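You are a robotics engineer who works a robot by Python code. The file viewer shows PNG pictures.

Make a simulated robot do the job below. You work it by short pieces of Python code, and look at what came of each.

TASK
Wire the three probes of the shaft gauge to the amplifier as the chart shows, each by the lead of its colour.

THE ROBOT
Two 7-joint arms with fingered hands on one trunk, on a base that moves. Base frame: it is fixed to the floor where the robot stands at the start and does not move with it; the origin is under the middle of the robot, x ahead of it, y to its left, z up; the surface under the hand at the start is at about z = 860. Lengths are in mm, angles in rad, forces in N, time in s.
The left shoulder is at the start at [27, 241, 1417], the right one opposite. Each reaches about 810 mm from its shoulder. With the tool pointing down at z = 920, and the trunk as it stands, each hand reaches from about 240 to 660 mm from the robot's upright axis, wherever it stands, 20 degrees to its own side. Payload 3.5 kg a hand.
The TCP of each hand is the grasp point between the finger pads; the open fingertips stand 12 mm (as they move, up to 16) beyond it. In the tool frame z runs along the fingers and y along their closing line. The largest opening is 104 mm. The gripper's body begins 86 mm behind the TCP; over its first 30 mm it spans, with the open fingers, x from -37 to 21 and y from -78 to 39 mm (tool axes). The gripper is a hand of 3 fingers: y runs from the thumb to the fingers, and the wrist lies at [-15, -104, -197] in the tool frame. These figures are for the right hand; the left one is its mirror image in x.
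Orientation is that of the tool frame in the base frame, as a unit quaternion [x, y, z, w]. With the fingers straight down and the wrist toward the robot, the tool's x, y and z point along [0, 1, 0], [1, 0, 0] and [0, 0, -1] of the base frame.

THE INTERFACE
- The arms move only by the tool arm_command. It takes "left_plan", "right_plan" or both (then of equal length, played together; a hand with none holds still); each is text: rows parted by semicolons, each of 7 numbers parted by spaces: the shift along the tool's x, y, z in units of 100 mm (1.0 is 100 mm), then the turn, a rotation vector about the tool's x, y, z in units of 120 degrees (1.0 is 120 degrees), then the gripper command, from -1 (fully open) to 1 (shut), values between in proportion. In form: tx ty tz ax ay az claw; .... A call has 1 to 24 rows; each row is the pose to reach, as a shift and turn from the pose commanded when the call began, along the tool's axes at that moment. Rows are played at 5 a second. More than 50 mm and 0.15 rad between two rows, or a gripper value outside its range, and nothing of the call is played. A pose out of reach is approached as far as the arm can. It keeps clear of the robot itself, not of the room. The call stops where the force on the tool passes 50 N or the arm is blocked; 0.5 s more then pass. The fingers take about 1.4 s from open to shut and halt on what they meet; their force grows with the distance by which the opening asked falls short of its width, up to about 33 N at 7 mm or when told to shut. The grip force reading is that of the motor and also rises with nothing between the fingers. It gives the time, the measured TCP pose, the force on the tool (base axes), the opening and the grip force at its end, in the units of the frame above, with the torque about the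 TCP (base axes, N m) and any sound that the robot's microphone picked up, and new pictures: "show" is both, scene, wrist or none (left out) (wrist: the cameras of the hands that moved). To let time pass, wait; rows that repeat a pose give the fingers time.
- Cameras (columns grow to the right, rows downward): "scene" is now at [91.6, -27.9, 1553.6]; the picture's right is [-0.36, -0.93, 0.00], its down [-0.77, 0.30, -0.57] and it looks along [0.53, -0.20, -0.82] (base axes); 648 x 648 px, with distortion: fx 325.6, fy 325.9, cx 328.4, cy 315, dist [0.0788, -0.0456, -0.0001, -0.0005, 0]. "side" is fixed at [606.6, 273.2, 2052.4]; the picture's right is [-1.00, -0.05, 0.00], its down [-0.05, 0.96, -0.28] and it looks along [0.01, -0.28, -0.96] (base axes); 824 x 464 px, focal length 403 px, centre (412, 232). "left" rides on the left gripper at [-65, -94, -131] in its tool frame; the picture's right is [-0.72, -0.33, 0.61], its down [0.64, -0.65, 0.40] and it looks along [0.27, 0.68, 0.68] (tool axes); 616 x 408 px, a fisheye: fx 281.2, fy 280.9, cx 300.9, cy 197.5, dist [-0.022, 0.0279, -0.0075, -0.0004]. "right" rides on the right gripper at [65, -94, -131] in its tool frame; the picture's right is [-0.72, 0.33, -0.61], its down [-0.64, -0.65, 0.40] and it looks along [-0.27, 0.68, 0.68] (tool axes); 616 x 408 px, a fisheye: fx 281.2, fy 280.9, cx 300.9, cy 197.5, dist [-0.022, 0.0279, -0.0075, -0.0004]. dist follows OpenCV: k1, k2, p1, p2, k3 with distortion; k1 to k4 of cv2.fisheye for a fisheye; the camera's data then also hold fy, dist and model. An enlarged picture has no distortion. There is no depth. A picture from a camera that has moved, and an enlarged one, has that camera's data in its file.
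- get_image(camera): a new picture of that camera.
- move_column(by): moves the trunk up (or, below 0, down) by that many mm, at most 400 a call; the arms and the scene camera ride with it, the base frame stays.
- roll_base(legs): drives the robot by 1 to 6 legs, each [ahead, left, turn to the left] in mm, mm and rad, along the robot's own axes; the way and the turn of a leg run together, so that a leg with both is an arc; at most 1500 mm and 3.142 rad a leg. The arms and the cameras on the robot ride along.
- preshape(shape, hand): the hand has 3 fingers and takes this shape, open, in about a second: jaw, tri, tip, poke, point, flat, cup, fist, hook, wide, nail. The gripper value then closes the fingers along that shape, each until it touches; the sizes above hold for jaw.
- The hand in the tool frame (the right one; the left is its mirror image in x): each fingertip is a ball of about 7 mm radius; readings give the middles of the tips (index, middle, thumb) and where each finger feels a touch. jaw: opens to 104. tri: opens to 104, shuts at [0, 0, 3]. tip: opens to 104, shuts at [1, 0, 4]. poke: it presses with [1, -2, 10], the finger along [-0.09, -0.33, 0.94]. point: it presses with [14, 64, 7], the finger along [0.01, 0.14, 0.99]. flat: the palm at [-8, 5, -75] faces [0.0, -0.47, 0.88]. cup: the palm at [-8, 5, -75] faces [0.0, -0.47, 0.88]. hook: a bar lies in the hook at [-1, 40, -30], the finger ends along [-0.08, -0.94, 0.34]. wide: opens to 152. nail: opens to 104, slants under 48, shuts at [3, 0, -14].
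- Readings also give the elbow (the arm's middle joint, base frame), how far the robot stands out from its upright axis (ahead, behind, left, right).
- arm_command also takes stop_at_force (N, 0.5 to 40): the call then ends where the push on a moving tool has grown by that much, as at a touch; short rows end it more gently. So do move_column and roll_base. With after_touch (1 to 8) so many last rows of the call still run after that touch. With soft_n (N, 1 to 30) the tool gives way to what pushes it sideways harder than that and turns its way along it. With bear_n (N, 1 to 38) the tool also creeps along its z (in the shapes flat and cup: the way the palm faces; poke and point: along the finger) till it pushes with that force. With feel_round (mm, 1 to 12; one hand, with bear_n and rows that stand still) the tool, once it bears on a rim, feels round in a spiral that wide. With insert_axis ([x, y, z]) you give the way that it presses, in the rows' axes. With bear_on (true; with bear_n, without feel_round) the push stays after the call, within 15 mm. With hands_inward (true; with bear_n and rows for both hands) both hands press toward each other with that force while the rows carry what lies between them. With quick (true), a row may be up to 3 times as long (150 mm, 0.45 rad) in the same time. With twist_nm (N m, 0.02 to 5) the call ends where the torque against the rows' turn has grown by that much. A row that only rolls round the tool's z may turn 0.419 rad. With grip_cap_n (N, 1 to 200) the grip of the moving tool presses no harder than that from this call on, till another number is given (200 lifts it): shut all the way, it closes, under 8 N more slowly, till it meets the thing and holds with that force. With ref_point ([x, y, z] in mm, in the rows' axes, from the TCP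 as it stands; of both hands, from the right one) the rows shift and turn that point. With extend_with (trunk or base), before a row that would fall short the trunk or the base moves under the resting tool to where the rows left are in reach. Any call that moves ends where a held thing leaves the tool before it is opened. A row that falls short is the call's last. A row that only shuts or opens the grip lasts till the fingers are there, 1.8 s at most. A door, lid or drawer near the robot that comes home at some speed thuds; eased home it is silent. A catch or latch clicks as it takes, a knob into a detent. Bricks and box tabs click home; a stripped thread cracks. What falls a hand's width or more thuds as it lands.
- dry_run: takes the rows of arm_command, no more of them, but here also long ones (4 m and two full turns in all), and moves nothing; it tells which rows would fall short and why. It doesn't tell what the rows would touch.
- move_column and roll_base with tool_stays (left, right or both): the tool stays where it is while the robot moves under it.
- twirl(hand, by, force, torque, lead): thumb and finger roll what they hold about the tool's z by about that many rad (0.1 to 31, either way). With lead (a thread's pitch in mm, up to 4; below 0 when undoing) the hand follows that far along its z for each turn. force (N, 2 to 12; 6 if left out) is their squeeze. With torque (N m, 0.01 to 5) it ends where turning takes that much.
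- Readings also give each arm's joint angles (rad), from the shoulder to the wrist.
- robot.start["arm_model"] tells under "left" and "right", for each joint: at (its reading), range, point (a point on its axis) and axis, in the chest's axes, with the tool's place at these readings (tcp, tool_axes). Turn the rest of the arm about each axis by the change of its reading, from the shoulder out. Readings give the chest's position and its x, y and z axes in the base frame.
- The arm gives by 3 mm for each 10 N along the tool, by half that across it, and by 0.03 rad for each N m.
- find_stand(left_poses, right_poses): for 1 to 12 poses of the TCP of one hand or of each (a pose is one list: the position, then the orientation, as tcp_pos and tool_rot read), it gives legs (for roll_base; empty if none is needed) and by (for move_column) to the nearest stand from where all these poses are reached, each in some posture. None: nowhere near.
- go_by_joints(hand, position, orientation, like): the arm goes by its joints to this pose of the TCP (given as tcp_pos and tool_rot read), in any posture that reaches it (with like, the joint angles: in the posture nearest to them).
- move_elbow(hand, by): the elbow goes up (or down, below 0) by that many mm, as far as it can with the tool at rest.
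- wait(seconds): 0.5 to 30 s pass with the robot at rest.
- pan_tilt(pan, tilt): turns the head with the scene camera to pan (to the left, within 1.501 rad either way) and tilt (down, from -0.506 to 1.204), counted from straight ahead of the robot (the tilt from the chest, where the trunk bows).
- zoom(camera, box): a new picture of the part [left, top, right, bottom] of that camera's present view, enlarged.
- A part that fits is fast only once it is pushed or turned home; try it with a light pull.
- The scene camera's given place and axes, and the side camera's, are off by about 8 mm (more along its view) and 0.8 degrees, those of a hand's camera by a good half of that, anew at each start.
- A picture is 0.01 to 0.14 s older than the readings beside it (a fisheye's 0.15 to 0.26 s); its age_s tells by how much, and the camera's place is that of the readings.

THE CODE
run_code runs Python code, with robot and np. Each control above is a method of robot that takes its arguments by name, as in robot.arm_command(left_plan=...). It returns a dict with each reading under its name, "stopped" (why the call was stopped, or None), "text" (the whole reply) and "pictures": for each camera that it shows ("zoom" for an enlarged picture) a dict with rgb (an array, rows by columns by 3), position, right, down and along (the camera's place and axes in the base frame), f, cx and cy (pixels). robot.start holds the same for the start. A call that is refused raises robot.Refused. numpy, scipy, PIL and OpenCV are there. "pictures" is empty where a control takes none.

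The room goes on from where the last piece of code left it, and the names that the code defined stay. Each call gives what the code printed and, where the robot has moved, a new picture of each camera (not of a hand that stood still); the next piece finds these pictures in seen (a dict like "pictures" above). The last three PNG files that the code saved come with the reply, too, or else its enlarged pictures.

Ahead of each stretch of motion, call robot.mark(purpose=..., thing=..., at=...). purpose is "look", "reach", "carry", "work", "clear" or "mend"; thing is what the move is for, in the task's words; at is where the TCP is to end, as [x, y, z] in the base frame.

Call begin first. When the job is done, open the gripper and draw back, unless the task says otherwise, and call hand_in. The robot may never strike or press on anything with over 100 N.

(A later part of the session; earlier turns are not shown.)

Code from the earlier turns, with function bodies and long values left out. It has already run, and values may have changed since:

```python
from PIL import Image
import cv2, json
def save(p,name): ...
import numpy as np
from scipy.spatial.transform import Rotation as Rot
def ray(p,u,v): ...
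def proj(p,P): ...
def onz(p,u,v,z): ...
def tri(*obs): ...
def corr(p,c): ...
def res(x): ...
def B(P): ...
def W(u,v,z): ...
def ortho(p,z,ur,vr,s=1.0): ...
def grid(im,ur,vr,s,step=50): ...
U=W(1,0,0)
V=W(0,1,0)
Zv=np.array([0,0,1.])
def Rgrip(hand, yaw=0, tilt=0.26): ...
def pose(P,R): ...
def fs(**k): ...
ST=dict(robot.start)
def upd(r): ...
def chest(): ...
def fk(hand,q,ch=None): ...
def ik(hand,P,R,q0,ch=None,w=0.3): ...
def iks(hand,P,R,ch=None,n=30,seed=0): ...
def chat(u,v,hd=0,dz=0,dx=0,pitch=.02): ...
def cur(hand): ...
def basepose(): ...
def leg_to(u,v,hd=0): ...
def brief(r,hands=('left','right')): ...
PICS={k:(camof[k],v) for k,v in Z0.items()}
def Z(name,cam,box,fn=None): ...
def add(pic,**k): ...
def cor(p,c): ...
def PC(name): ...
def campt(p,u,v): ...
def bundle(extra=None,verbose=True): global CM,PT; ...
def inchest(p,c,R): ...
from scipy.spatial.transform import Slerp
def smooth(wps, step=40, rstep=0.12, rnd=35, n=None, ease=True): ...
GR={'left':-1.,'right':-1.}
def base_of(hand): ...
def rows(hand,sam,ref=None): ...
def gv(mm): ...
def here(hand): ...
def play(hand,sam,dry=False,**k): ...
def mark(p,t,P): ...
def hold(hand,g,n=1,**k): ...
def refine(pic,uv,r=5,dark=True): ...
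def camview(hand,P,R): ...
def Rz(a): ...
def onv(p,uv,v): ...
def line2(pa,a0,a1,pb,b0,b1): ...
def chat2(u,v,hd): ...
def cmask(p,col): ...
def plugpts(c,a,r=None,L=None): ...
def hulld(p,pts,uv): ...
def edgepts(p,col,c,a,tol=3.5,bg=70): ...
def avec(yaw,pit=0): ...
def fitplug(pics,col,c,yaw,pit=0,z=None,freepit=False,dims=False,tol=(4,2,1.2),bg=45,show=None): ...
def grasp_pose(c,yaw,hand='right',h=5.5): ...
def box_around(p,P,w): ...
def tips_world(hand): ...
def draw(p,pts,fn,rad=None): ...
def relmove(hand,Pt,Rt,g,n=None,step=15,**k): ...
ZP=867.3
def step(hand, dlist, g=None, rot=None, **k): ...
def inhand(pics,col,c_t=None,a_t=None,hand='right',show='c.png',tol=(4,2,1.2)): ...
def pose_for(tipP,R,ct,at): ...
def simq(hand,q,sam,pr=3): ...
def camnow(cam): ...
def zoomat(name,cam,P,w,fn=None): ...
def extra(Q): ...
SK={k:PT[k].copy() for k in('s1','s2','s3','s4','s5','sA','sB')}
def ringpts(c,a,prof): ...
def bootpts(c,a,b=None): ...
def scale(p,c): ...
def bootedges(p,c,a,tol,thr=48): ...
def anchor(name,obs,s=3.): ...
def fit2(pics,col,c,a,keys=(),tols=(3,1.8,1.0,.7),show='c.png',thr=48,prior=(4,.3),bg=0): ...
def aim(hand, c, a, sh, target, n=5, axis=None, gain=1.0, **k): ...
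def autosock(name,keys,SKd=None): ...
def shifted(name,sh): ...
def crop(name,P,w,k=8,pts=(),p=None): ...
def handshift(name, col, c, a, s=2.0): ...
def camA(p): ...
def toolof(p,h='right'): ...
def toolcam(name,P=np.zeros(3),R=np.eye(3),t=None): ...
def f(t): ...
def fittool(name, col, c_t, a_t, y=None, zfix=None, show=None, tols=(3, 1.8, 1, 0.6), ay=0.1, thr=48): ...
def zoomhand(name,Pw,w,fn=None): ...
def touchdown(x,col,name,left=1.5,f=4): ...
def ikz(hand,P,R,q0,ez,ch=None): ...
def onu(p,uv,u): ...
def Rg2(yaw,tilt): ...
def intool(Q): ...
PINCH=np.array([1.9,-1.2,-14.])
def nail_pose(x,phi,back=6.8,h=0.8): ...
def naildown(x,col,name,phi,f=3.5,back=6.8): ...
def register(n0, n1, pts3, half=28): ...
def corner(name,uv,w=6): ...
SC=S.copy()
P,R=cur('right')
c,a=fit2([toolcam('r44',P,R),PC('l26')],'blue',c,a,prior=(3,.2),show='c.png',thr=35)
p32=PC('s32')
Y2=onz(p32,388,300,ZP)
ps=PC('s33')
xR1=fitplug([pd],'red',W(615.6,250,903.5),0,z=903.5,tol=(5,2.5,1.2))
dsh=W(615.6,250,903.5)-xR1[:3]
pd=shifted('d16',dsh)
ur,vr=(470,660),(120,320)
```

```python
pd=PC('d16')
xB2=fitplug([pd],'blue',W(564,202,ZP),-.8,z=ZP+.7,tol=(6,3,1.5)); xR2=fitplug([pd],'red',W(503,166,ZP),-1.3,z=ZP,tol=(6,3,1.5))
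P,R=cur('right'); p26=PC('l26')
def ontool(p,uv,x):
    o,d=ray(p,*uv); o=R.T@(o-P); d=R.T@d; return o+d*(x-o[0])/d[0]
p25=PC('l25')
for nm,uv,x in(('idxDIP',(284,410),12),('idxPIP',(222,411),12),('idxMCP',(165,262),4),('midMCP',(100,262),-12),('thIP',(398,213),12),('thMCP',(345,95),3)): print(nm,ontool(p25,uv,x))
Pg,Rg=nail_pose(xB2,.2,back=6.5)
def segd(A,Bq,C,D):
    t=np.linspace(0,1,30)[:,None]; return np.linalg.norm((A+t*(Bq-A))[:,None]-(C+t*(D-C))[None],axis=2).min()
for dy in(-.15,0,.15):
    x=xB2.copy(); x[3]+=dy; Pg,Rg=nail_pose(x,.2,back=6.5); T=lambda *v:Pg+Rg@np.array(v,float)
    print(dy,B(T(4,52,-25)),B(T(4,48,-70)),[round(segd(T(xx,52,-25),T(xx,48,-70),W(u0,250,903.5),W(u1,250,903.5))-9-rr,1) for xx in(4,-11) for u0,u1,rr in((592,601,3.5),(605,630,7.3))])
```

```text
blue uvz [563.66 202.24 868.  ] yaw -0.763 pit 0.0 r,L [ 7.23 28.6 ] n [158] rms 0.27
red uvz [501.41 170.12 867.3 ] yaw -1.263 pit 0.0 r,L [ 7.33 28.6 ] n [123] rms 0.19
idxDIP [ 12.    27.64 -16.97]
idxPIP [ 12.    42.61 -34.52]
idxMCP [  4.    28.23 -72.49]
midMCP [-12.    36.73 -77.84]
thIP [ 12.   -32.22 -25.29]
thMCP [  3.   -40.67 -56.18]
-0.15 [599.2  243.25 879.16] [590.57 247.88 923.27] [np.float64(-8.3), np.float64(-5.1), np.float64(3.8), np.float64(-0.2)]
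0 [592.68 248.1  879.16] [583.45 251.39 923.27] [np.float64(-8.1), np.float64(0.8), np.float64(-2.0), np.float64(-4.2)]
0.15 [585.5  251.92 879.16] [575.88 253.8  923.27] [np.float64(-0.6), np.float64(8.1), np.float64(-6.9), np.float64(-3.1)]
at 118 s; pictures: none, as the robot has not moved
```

```python
def clearB2(dy,phi,back=6.5,off=1.5):
    a=avec(xB2[3]); Rg=Rgrip('right',xB2[3]+dy,phi); Pg=xB2[:3]-a*back+Zv*.1-Rg@PINCH-np.cross(Zv,a)*off; T=lambda *v:Pg+Rg@np.array(v,float)
    segs=[(T(4,47,-33),T(4,31,-75),9.5),(T(4,33,-18),T(4,47,-33),9),(T(-10,23,-33),T(-10,34,-77),9.5),(T(-4,30,-78),T(-8,15,-120),17)]
    return [round(min(segd(A,Bq,W(u0,250,903.5),W(u1,250,903.5))-r_-rr for u0,u1,rr in((594,601,3.5),(606,630,7.3))),1) for A,Bq,r_ in segs]
for phi in(.2,.3,.4):
    for dy in(0,.1,.2,.3): print(phi,dy,clearB2(dy,phi))
print([k for k in PICS if k[0]=='r'][-16:])
ims=[np.asarray(PICS[k][1]['rgb']).astype(np.uint8) for k in('r30','r31','r32','r33')]; Image.fromarray(np.vstack([np.hstack([cv2.resize(i,(500,500)) for i in ims[:2]]),np.hstack([cv2.resize(i,(500,500)) for i in ims[2:]])])).save('a.png')
```

```text
0.2 0 [np.float64(1.9), np.float64(6.9), np.float64(16.3), np.float64(18.0)]
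0.2 0.1 [np.float64(4.2), np.float64(8.1), np.float64(15.5), np.float64(18.9)]
0.2 0.2 [np.float64(7.5), np.float64(10.5), np.float64(15.2), np.float64(20.2)]
0.2 0.3 [np.float64(11.4), np.float64(13.7), np.float64(15.4), np.float64(21.8)]
0.3 0 [np.float64(3.2), np.float64(7.6), np.float64(15.5), np.float64(18.2)]
0.3 0.1 [np.float64(6.2), np.float64(9.3), np.float64(15.5), np.float64(20.0)]
0.3 0.2 [np.float64(9.8), np.float64(12.0), np.float64(15.9), np.float64(22.1)]
0.3 0.3 [np.float64(13.8), np.float64(15.4), np.float64(16.8), np.float64(24.5)]
0.4 0 [np.float64(5.0), np.float64(8.7), np.float64(15.2), np.float64(18.9)]
0.4 0.1 [np.float64(8.4), np.float64(10.7), np.float64(15.9), np.float64(21.5)]
0.4 0.2 [np.float64(12.2), np.float64(13.7), np.float64(17.1), np.float64(24.4)]
0.4 0.3 [np.float64(16.2), np.float64(17.2), np.float64(18.5), np.float64(27.4)]
['r29', 'r30', 'r31', 'r32', 'r33', 'r34', 'r35', 'r36', 'r37', 'r38', 'r39', 'r40', 'r41', 'r42', 'r43', 'r44']
at 118 s; pictures: a.png
```

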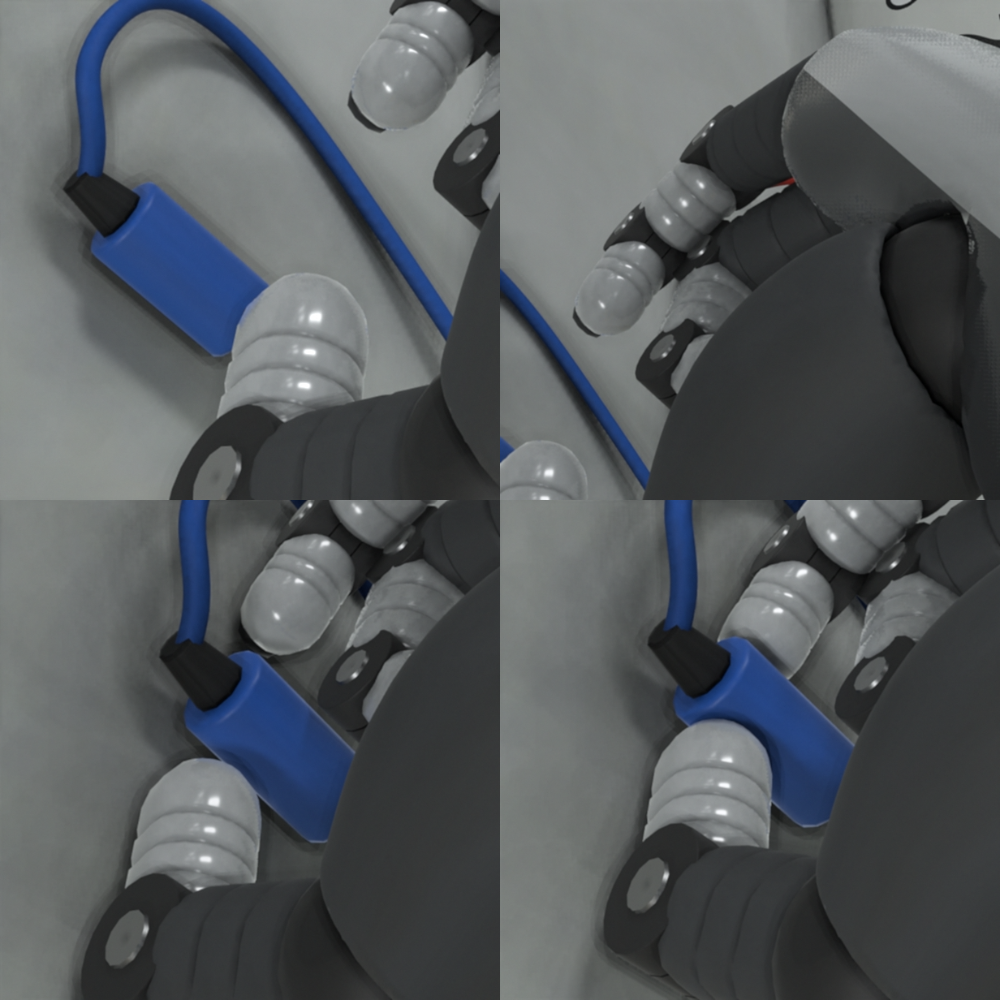

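```python
def nail_pose2(x,phi,dy=0,back=6.5,off=0,h=.8):
    a=avec(x[3]); Rg=Rgrip('right',x[3]+dy,phi); return x[:3]*[1,1,0]+Zv*(ZP+h)-a*back-Rg@PINCH-np.cross(Zv,a)*off,Rg
Pg,Rg=nail_pose2(xB2,.3,.12,off=1); P,R=cur('right'); g=gv(25)
Ph=Pg+Zv*30-U*14
sam=[(P+U*1.5,R,g),(P+U*1.5,R,g)]+smooth([(P+U*1.5,R,g),(P-U*8+Zv*28,R,g),(P-U*60+Zv*55-V*40,R,g),(Ph+Zv*55-U*25+V*40,Rg,g),(Ph,Rg,g)],step=44,rnd=25)
print(len(sam)); q=simq('right',np.array(ST['right_joint angles']),sam+[(Pg,Rg,g)])
Ri=Rgrip('right',.08,.28); Pi=W(617,418,888); simq('right',q,smooth([(Pg,Rg,g),(W(540,330,910),Ri,g),(Pi,Ri,g)]))
r=play('right',sam,dry=True)
```

```text
15
    [613. 586. 890.] [ 0.55  0.51 -0.38  1.43  0.86 -1.11 -0.69] 0.0 [ 433.  255. 1064.]
    [588. 574. 926.] [ 0.5   0.56 -0.35  1.65  0.85 -1.22 -0.56] 0.0 [ 432.  234. 1064.]
    [545. 468. 943.] [ 0.07  0.74 -0.09  2.13  0.76 -1.25 -0.3 ] 0.0 [ 388.  127. 1064.]
    [533. 341. 942.] [-0.48  0.66  0.39  2.36  0.67 -1.19 -0.24] 0.0 [ 291.   46. 1078.]
    [535. 227. 918.] [-0.78  0.47  0.68  2.31  0.72 -0.98 -0.37] 0.0 [ 201.   20. 1100.]
    [564. 203. 855.] [-0.72  0.5   0.59  2.03  0.78 -0.79 -0.52] 0.0 [ 217.   26. 1091.]
    [562. 211. 858.] [-0.72  0.52  0.58  2.04  0.8  -0.79 -0.54] 0.0 [ 222.   23. 1095.]
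    [553. 263. 881.] [-0.74  0.69  0.52  2.1   0.99 -0.8  -0.7 ] 0.0 [ 262.    8. 1117.]
    [543. 319. 904.] [-0.66  0.87  0.43  2.11  1.19 -0.85 -0.87] 0.0 [ 317.    9. 1134.]
    [594. 392. 895.] [-0.16  0.91  0.05  1.88  1.17 -0.93 -0.88] 0.0 [ 384.   70. 1105.]
    [617. 418. 888.] [ 0.03  0.86 -0.06  1.76  1.15 -0.96 -0.91] 0.0 [ 401.  101. 1091.]
every row is in reach
right fingertips at the last pose, as now bent (base frame): [[589.0, -38.0, 897.0], [578.0, -43.0, 943.0], [570.0, -49.0, 899.0]]
at 118 s; pictures: scene, side
```

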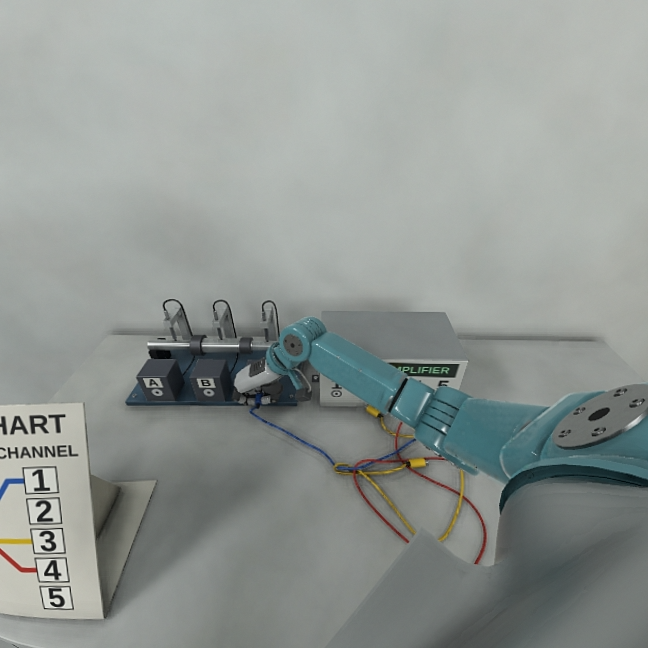

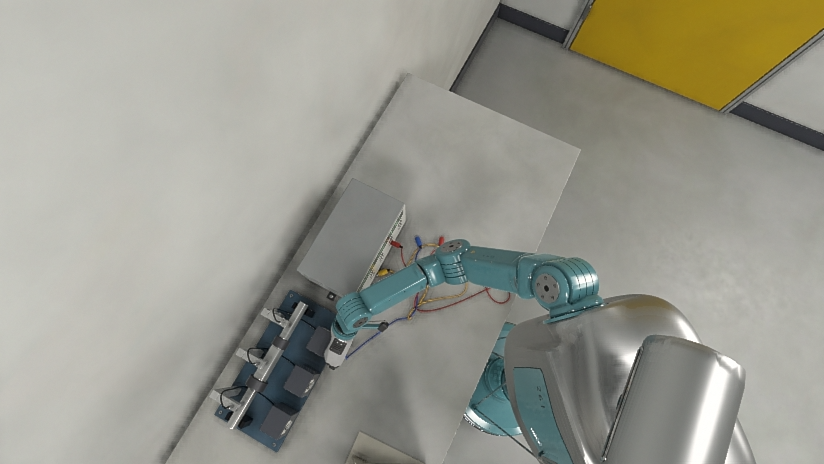

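```python
mark('clear','blue lead plug in probe C',P-U*6+Zv*24)
r=play('right',[(P+U*1.5,R,g),(P+U*1.5,R,g),(P+U*.5+Zv*8,R,g),(P-U*6+Zv*24,R,g)])
P,R=cur('right')
sam=smooth([(P,R,g),(P-U*55+Zv*30-V*40,R,g),(Ph+Zv*55-U*25+V*40,Rg,g),(Ph,Rg,g)],step=42,rnd=30)
mark('reach','second plug of the blue lead',Pg)
r=play('right',sam)
P,R=cur('right'); pr=zoomhand('r45',xB2[:3],60,'a.png'); print(ST['right_fingertips'])
zoomat('l29','left',SC,25,'b.png'); zoomat('s34','scene',W(520,400,867),130,'c.png')
```

```text
t 118.8 stopped None
right uvz [603.98 584.29 912.9 ] F [ 0.65 -0.91 -0.7 ] T [-0.03 -0.04  0.02] open 25.6 gf 0.0 q [0.552, 0.532, -0.37, 1.525, 0.862, -1.176, -0.635] elb [ 434.  251. 1069.]
 err [-1.66 -2.04 -0.7 ] rot 0.004
  > right joints allow a turn about the tool's z of: [3.316, -1.396]
t 121.8 stopped None
right uvz [549.07 204.29 883.9 ] F [-0.18 -0.08  0.  ] T [-0.   -0.02  0.  ] open 25.6 gf 0.0 q [-0.852, 0.562, 0.637, 2.154, 0.773, -0.775, -0.387] elb [ 214.    4. 1123.]
 err [-0.68  0.89 -1.39] rot 0.007
  > right joints allow a turn about the tool's z of: [0.873, -3.142]
[[1.9, 20.2, -13.9], [-8.7, -4.1, -46.5], [2.2, -21.0, -15.1]]
at 122 s; pictures: scene, right, side, a.png, b.png, c.png
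```

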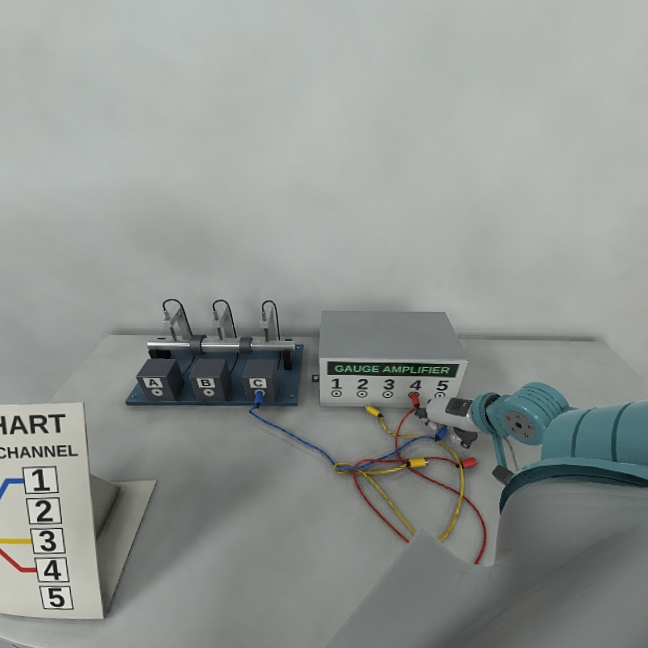

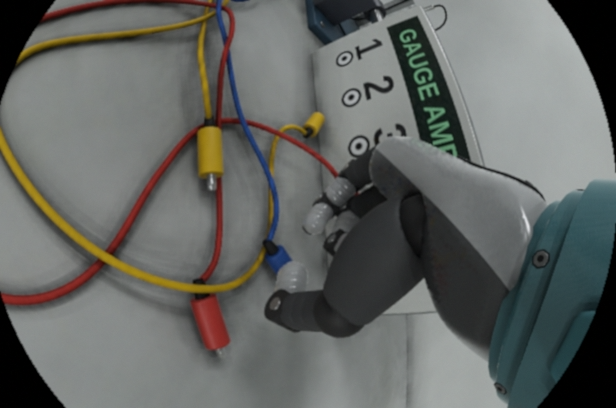

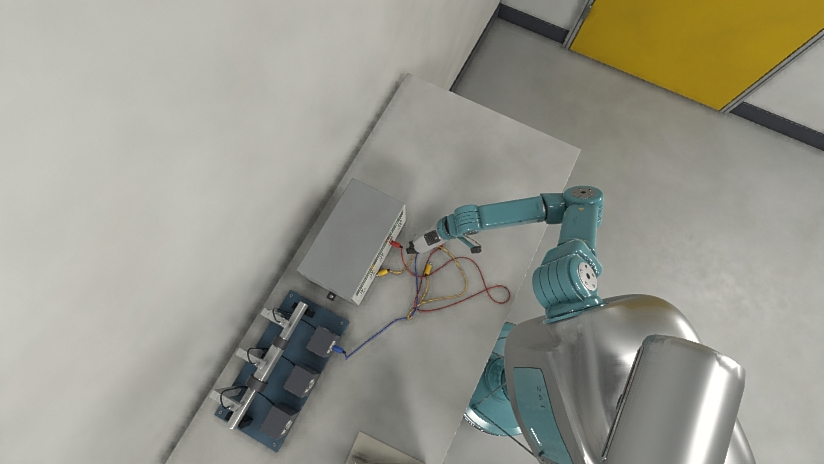

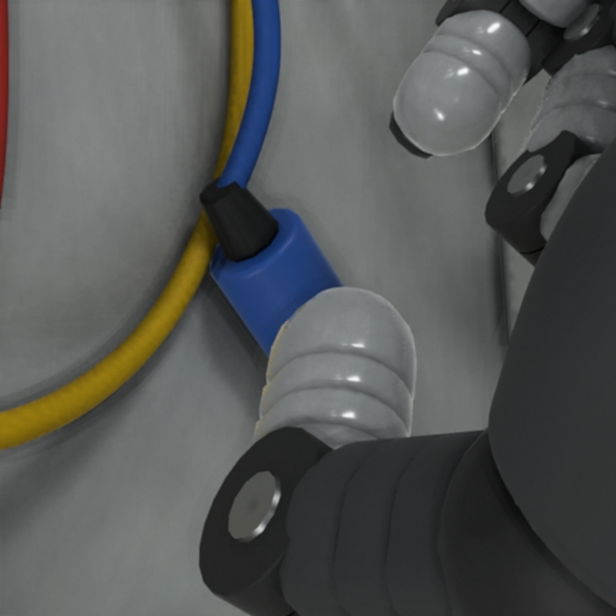

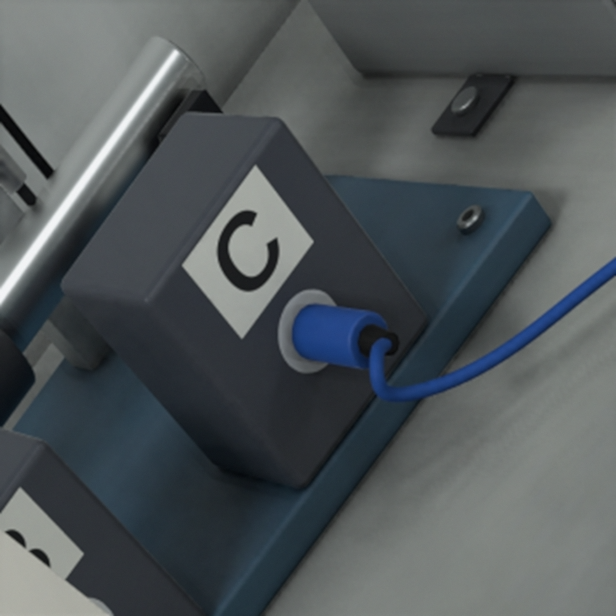

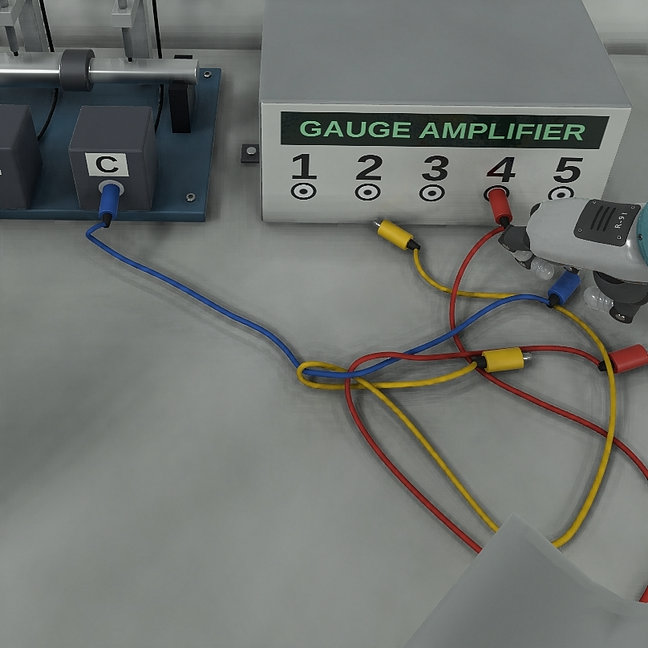

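```python
zoomat('s35','scene',W(560,220,880),32,'a.png')
ps=PC('s35')
x1=fitplug([pr],'blue',xB2[:3],xB2[3],z=ZP+.5,tol=(5,2.5,1.2)); x2=fitplug([ps],'blue',xB2[:3],xB2[3],z=ZP+.5,tol=(5,2.5,1.2))
c,a=fit2([pr,ps],'blue',x1[:3],avec(x1[3]),prior=(4,.2),show='c.png')
cR,aR=fit2([ps],'red',W(615.6,250,903.5),U,prior=(2,.03),show=None)
pr2=zoomhand('r46',xR2[:3],50,'b.png'); xr=fitplug([pr2],'red',xR2[:3],xR2[3],z=ZP,tol=(5,2.5,1.2))
```

```text
blue uvz [559.36 198.84 867.8 ] yaw -0.78 pit 0.0 r,L [ 7.33 28.6 ] n [114] rms 0.21
blue uvz [562.99 201.19 867.8 ] yaw -0.775 pit 0.0 r,L [ 7.32 28.6 ] n [194] rms 0.09
blue centre [561.55 199.24 866.2 ] yaw -0.772 pitch 0.018 tip [578.24 182.98 866.62]
red centre [616.01 249.58 904.47] yaw 0.026 pitch -0.017 tip [639.3  250.19 904.08]
red uvz [498.2  168.35 867.29] yaw -1.259 pit -0.0 r,L [ 7.31 28.6 ] n [440] rms 0.07
at 122 s; pictures: a.png, c.png, b.png
```

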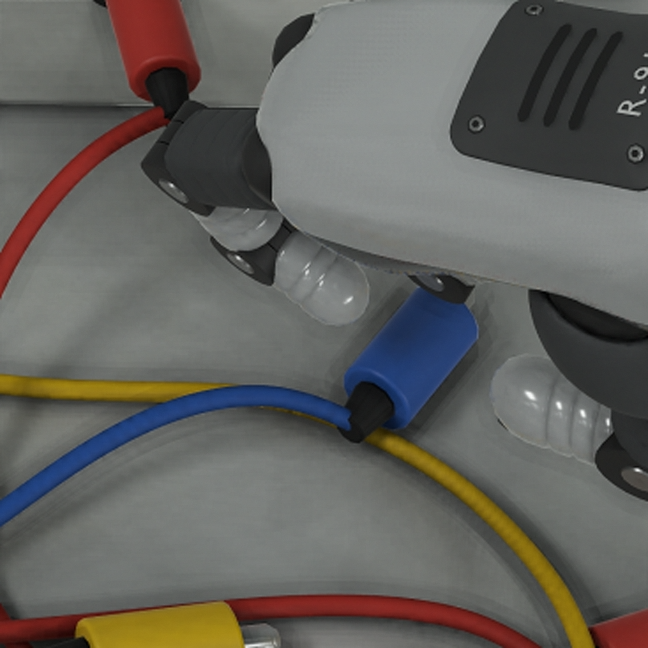

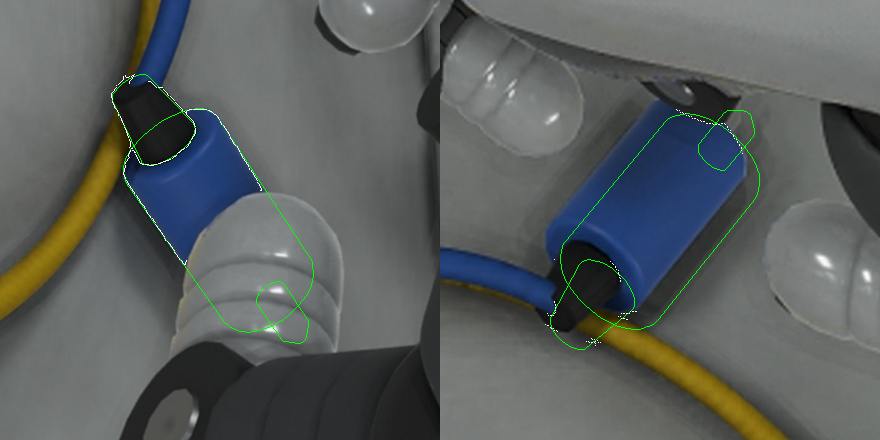

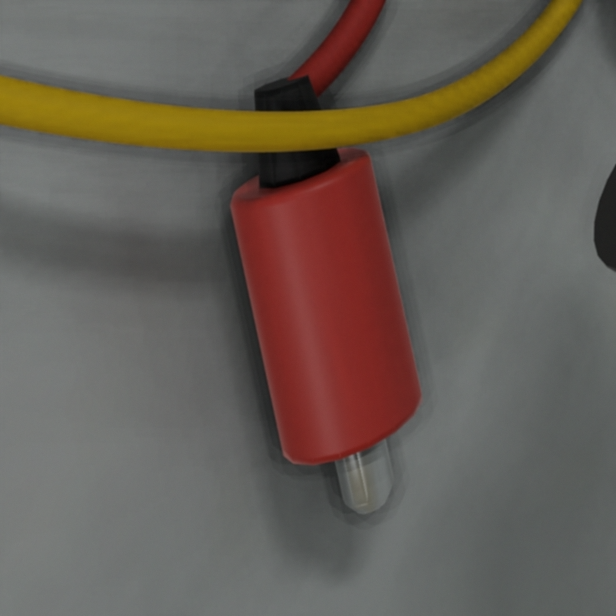

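```python
def naildown2(x,col,name,phi,dy=0,f=3.5,back=6.8,off=0,lead=1.8):
    Pg,Rg=nail_pose2(x,phi,dy,back,off); P,R=cur('right'); g=GR['right']; d=Pg-P; dh=d-Zv*d[2]
    ks=(.2,.45,.7,.88,1.0) if abs(d[2])>25 else (.35,.7,1.)
    sam=[(P+dh*min(1,k*lead)+Zv*d[2]*k,Rg if k>.3 else Slerp([0,1],Rot.from_matrix([R,Rg]))(.5).as_matrix(),g) for k in ks]+[(Pg-Zv*k,Rg,g) for k in(1.2,2.4,3.6,4.8,6)]
    r=play('right',sam,stop_at_force=f); print(r['right_fingertips'],r.get('right_touch'))
    P,R=cur('right'); Z(name,'right',[245,195,365,315]); p=toolcam(name,P,R); tw=tips_world('right')[[0,2]]; draw(p,tw,'a.png',7)
    x=fitplug([p],col,x[:3],x[3],z=tw[:,2].min()-8.0+7.33,tol=(4,2,1.2)); a=avec(x[3])
    print('tips along',(tw-x[:3])@a,'left',(tw-x[:3])@np.cross(Zv,a),'z',tw[:,2],'plug in tool',R.T@(x[:3]-P),R.T@a)
    return x
xx=x1.copy(); xx[:3]=W(560.2,199,ZP)
xB2=naildown2(xx,'blue','r47',.3,.08,back=7.3,off=.5,lead=1.4)
zoomat('s36','scene',W(560,220,880),32,'b.png')
```

```text
t 124.3 stopped stopped in row 8 (right hand): the force on the tool changed by as much as was asked; the commanded pose now lies on the row's line, as far along as the tool got
right uvz [560.94 201.34 855.6 ] F [ 0.08 -0.18  1.6 ] T [-0.    0.01  0.02] open 24.2 gf 0.0 q [-0.757, 0.534, 0.565, 2.056, 0.681, -0.757, -0.358] elb [ 220.   17. 1103.]
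 err [0.96 0.48 6.31] rot 0.008
  > right joints allow a turn about the tool's z of: [0.698, -2.269]
  > stopped in row 8 (right hand): the force on the tool changed by as much as was asked; the commanded pose now lies on the row's line, as far along as the tool got
[[2.4, 19.4, -13.3], [-8.7, -4.1, -46.5], [2.0, -20.0, -14.6]] [[5.9, 15.1, -6.2], None, None]
blue uvz [563.86 202.13 866.86] yaw -0.791 pit 0.0 r,L [ 7.32 28.6 ] n [384] rms 0.11
tips along [-9.38 -6.08] left [ 16.2  -23.06] z [867.53 868.97] plug in tool [ -5.     2.47 -10.23] [-0.95 -0.08  0.3 ]
at 124 s; pictures: scene, right, side, a.png, b.png
```

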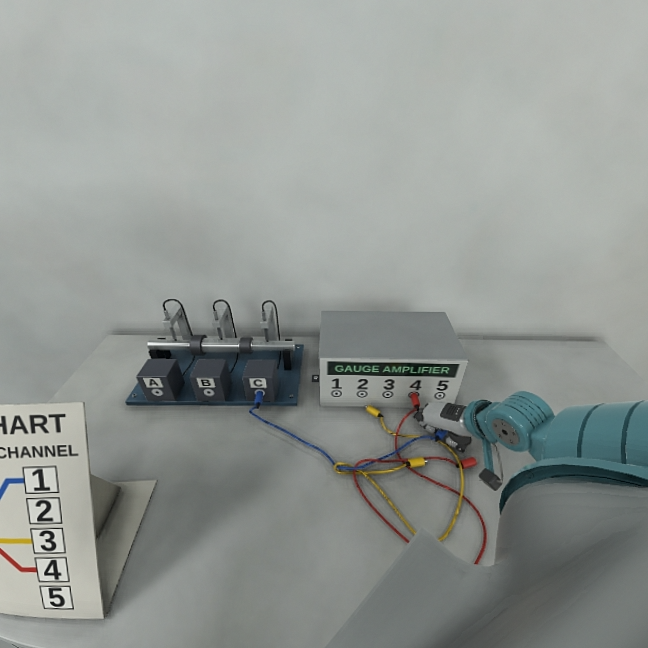

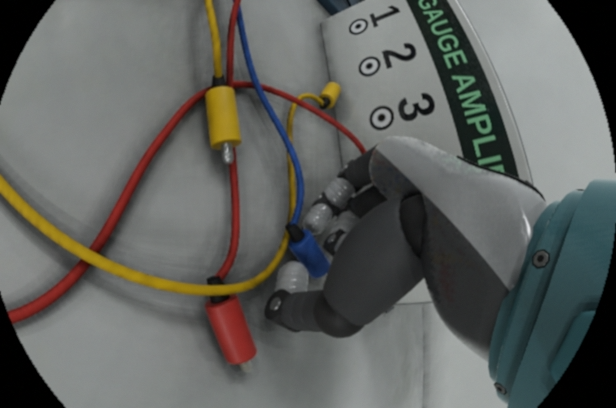

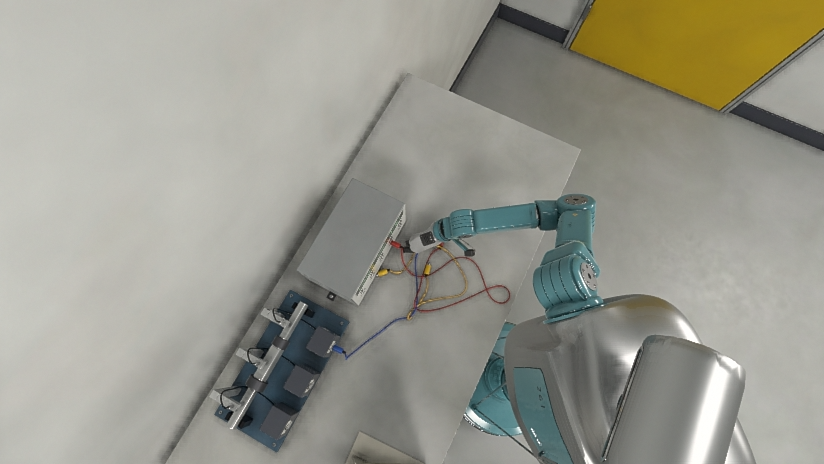

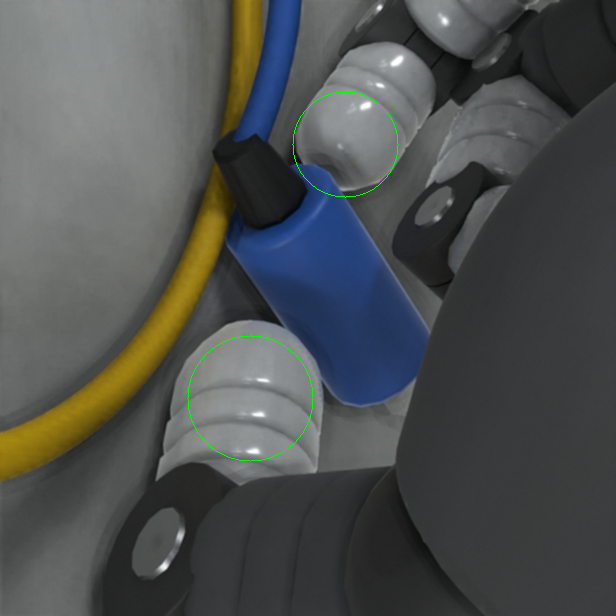

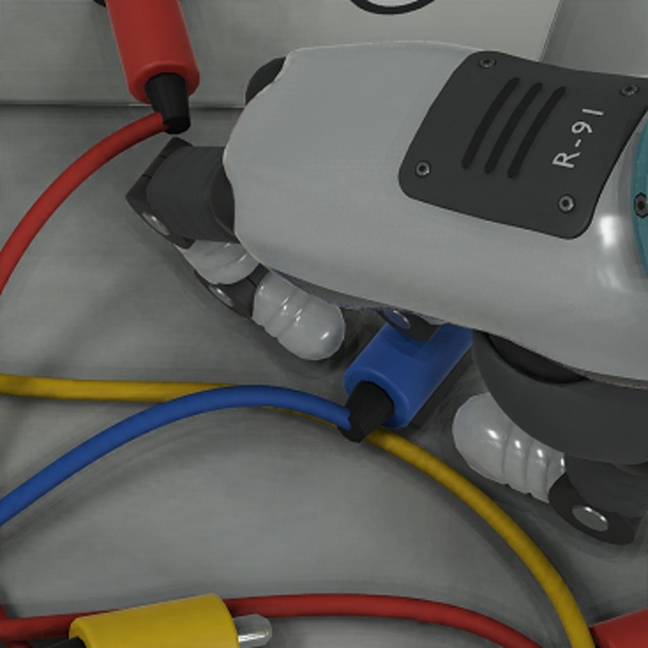

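```python
a=avec(xB2[3]); l=np.cross(Zv,a); d=a*.6+l*2
r=step('right',[d*.6,d,d,d],g=1,grip_cap_n=5,bear_n=3); print(r['right_fingertips'],r.get('right_touch'))
P,R=cur('right'); Z('r48','right',[245,195,365,315]); ct,at=fittool('r48','blue',np.array([-4.,-1,-12]),np.array([-.95,-.03,.3]),y=np.array(r['right_fingertips'])[[0,2],1].mean()+.4,show='c.png')
zoomat('s37','scene',W(560,220,880),32,'b.png')
```

```text
t 125.6 stopped None
right uvz [562.75 201.97 855.7 ] F [ 1.61 -0.13  3.3 ] T [ 0.05 -0.01 -0.04] open 11.4 gf 5.1 q [-0.75, 0.538, 0.564, 2.051, 0.681, -0.759, -0.356] elb [ 218.   19. 1099.]
 err [-0.04 -0.36  0.1 ] rot 0.0
  > right joints allow a turn about the tool's z of: [0.698, -3.665]
[[3.9, 10.3, -14.5], [-9.3, -3.5, -51.1], [2.7, -15.0, -14.8]] [[4.3, 9.0, -10.8], None, [2.9, -9.3, -14.3]]
r48 centre [ -2.23  -1.97 -13.63] axis [-0.95 -0.03  0.32]
at 126 s; pictures: scene, right, side, c.png, b.png
```

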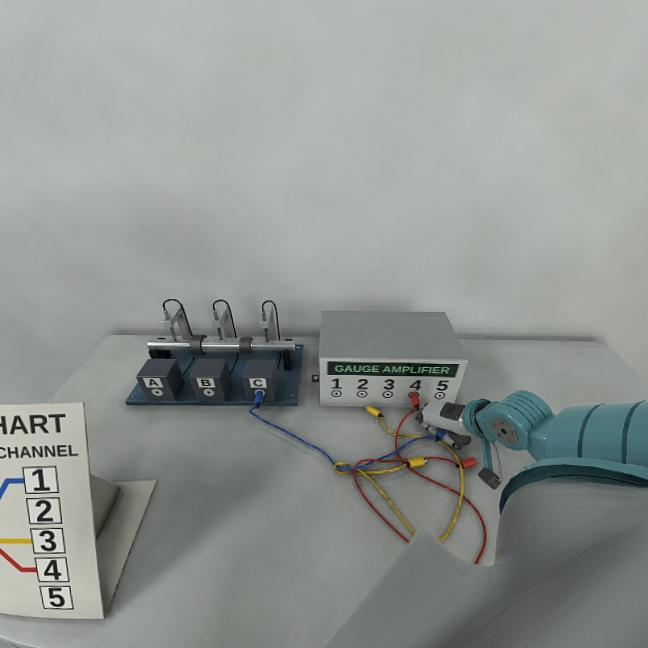

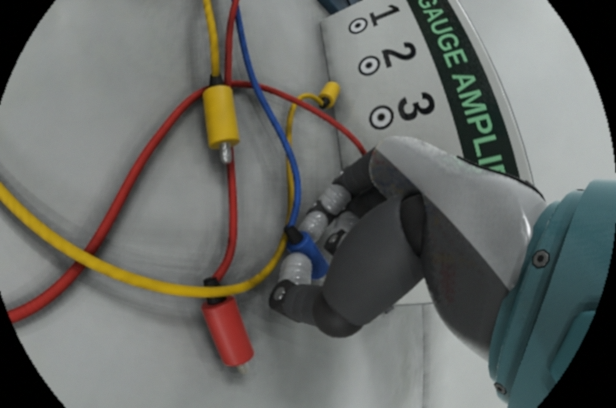

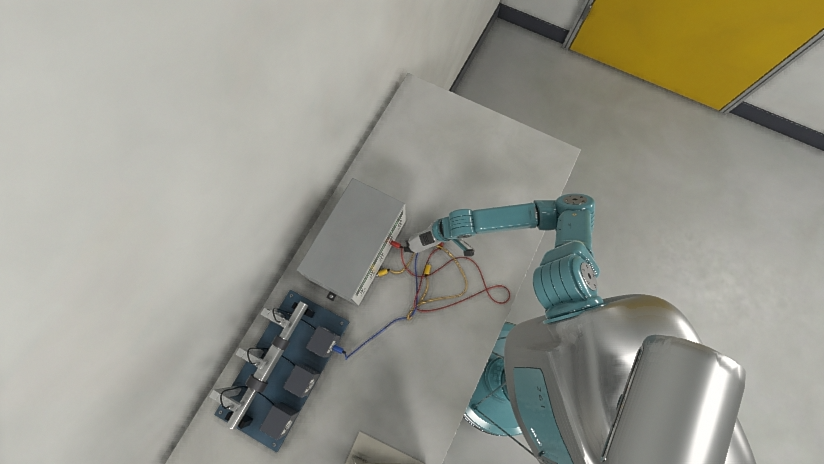

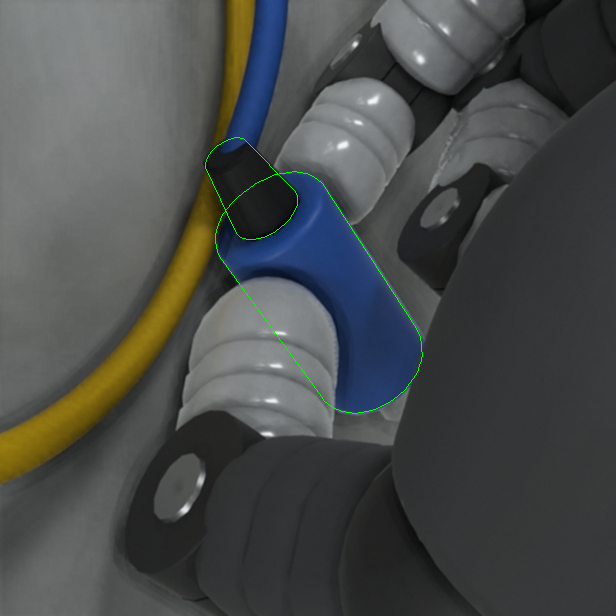

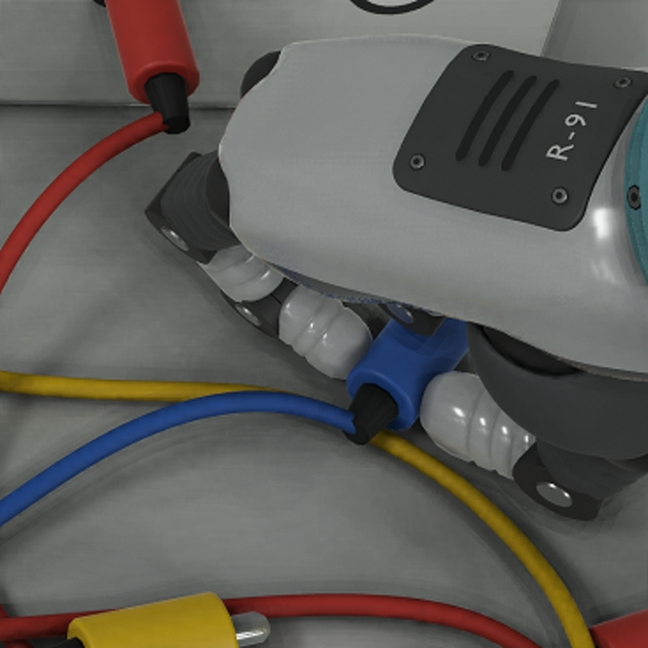

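```python
P,R=cur('right'); g=1
Rn=Rgrip('right',.03,.31); print(B(Rn@at))
Pn=pose_for(SK['s1']-U*48,Rn,ct,at)
P1=P+Zv*16-U*5
sam=[(P+Zv*3,R,g),(P+Zv*9-U*2,R,g),(P1,R,g)]+smooth([(P1,R,g),(P+Zv*52-U*22+V*15,R,g),(W(535,350,912),Rn,g),(Pn-U*12+Zv*6-V*8,Rn,g),(Pn,Rn,g)],step=26,rstep=.1,rnd=22)[1:]
print(len(sam)); simq('right',np.array(ST['right_joint angles']),sam)
mark('carry','second blue plug to channel 1',pose_for(SK['s1']+U*9,Rn,ct,at))
r=play('right',sam,grip_cap_n=12)
P,R=cur('right'); print(r['right_fingertips'])
Z('r49','right',[245,195,365,315]); ct,at=fittool('r49','blue',ct,at,y=np.array(r['right_fingertips'])[[0,2],1].mean()+.6,show='c.png')
zoomat('s38','scene',SK['s1']-U*25-V*30,40,'a.png'); zoomat('l30','left',SK['s1']-U*25-V*20,28,'b.png')
```

```text
[ 1.    0.   -0.02]
17
    [563. 202. 859.] [-0.75  0.53  0.57  2.07  0.67 -0.77 -0.35] 0.0 [ 220.   18. 1100.]
    [547. 212. 895.] [-0.8   0.52  0.64  2.23  0.66 -0.88 -0.29] 0.0 [ 210.   12. 1108.]
    [539. 257. 909.] [-0.8   0.63  0.58  2.27  0.76 -0.87 -0.37] 0.0 [ 240.    3. 1121.]
    [537. 307. 911.] [-0.75  0.81  0.47  2.23  0.91 -0.82 -0.52] 0.0 [ 292.    1. 1134.]
    [537. 359. 909.] [-0.56  0.97  0.26  2.16  1.02 -0.79 -0.64] 0.0 [ 348.   18. 1140.]
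    [554. 416. 893.] [-0.2   0.89 -0.03  2.05  0.91 -0.89 -0.6 ] 0.0 [ 373.   68. 1098.]
    [560. 420. 890.] [-0.16  0.88 -0.05  2.02  0.92 -0.89 -0.61] 0.0 [ 376.   73. 1096.]
t 129.5 stopped None
right uvz [559.56 418.75 889.1 ] F [ 0.23  0.22 -0.4 ] T [ 0.01 -0.   -0.05] open 8.5 gf 5.5 q [-0.164, 0.948, -0.094, 2.012, 0.927, -0.834, -0.569] elb [ 386.   70. 1110.]
 err [-0.18 -1.21 -1.27] rot 0.004
  > right joints allow a turn about the tool's z of: [1.222, -3.84]
[[2.3, 11.1, -13.5], [-8.1, -3.0, -58.1], [2.9, -14.0, -14.8]]
r49 centre [ -2.89  -0.88 -11.  ] axis [-0.95 -0.03  0.3 ]
at 130 s; pictures: scene, right, side, c.png, a.png, b.png
```

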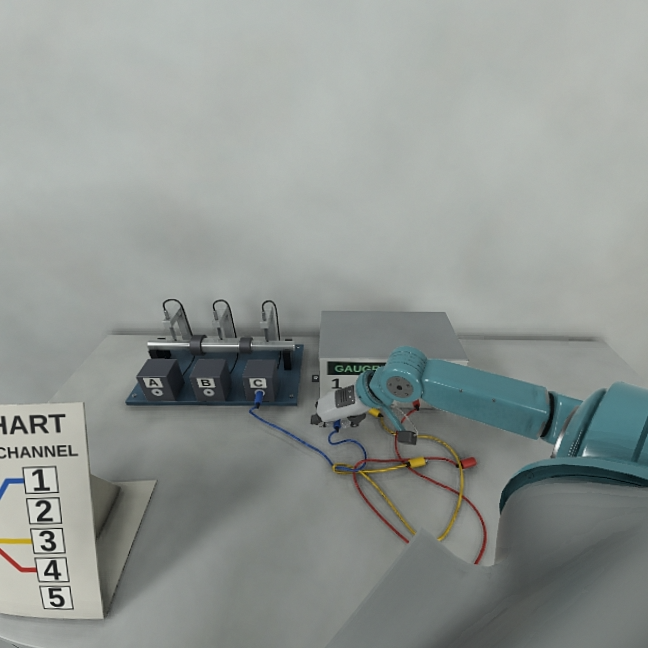

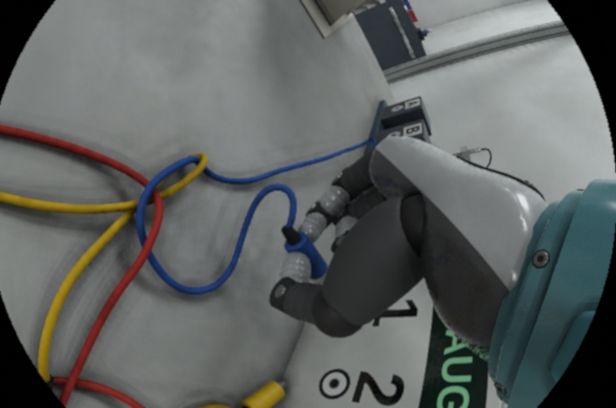

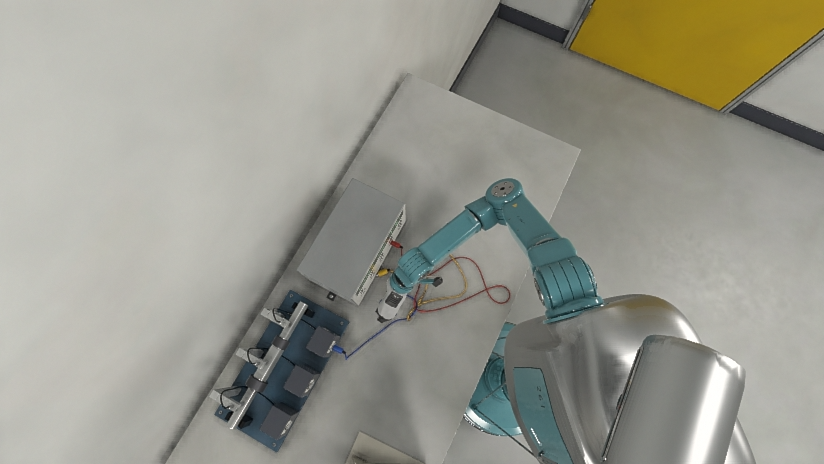

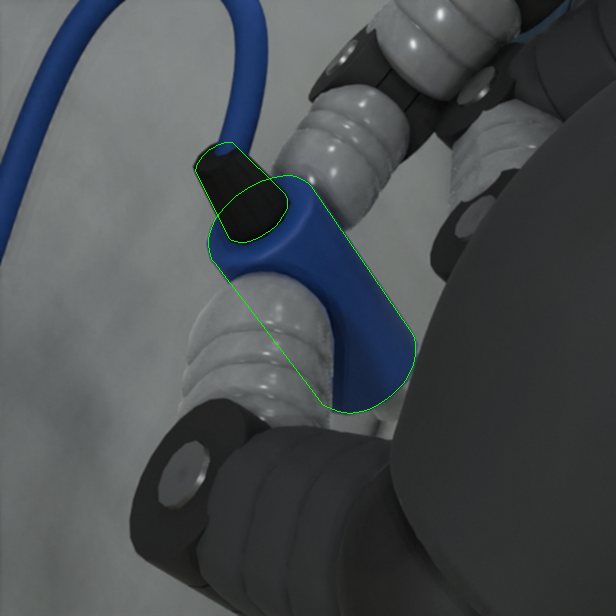

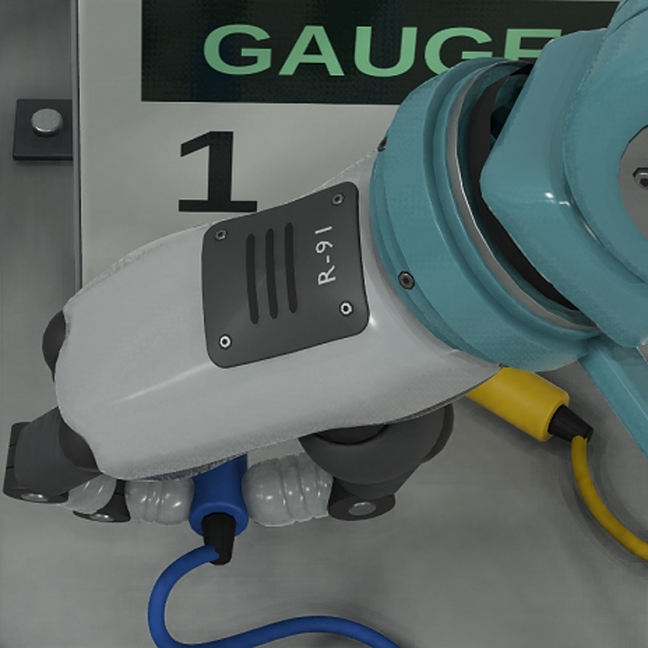

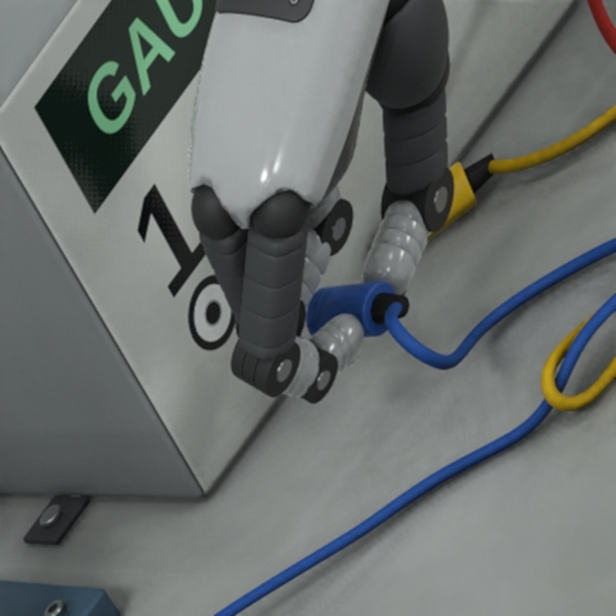

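```python
pr=zoomhand('r50',SK['s2'],40,'a.png')
o_r=refine('r50',refine('r50',proj(pr,SK['s2']),26),24); print(proj(pr,SK['s2']),o_r)
o_l=refine('l30',refine('l30',(212,313),14),13); print(proj(PC('l30'),SK['s1']),o_l)
pl=PC('l30'); q=dict(pr); q['position']=pr['position']+(SK['s1']-SK['s2'])
S,e=tri((q,*o_r),(pl,*o_l)); print('socket 1',B(S),e,onu(q,o_r,629.1),onu(pl,o_l,629.1))
p49=toolcam('r49',P,R)
c,a=fit2([p49,pl],'blue',P+R@ct,R@at,prior=(3,.2),show='c.png'); print(R.T@(c-P),R.T@a,'tip-socket',B(c+a*23.3-S))
# head camera anchored on the finger pins is not needed for the direction: its own fit
c3,a3=fit2([p49,PC('s38')],'blue',c,a,prior=(3,.2),show='b.png'); print(R.T@(c3-P),R.T@a3)
print(ST.get('right_touch'))
```

```text
[292.66 388.49] (300.2, 386.3)
[215.97 315.2 ] (212.7, 312.5)
socket 1 [629.31 418.39 904.69] [0.4, 0.4] [629.1  418.38 904.4 ] [629.1  418.63 905.2 ]
blue centre [558.95 418.09 901.16] yaw 0.036 pitch 0.029 tip [582.23 418.93 901.83]
[ -3.05  -0.62 -11.68] [-0.96  0.01  0.27] tip-socket [-47.09   0.54  -2.86]
blue centre [559.73 418.04 900.27] yaw 0.03 pitch -0.038 tip [583.   418.73 899.39]
[ -3.52  -0.7  -10.6 ] [-0.94 -0.    0.34]
[[2.9, 5.5, -13.1], None, [3.6, -8.8, -14.4]]
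at 130 s; pictures: a.png, c.png, b.png
```

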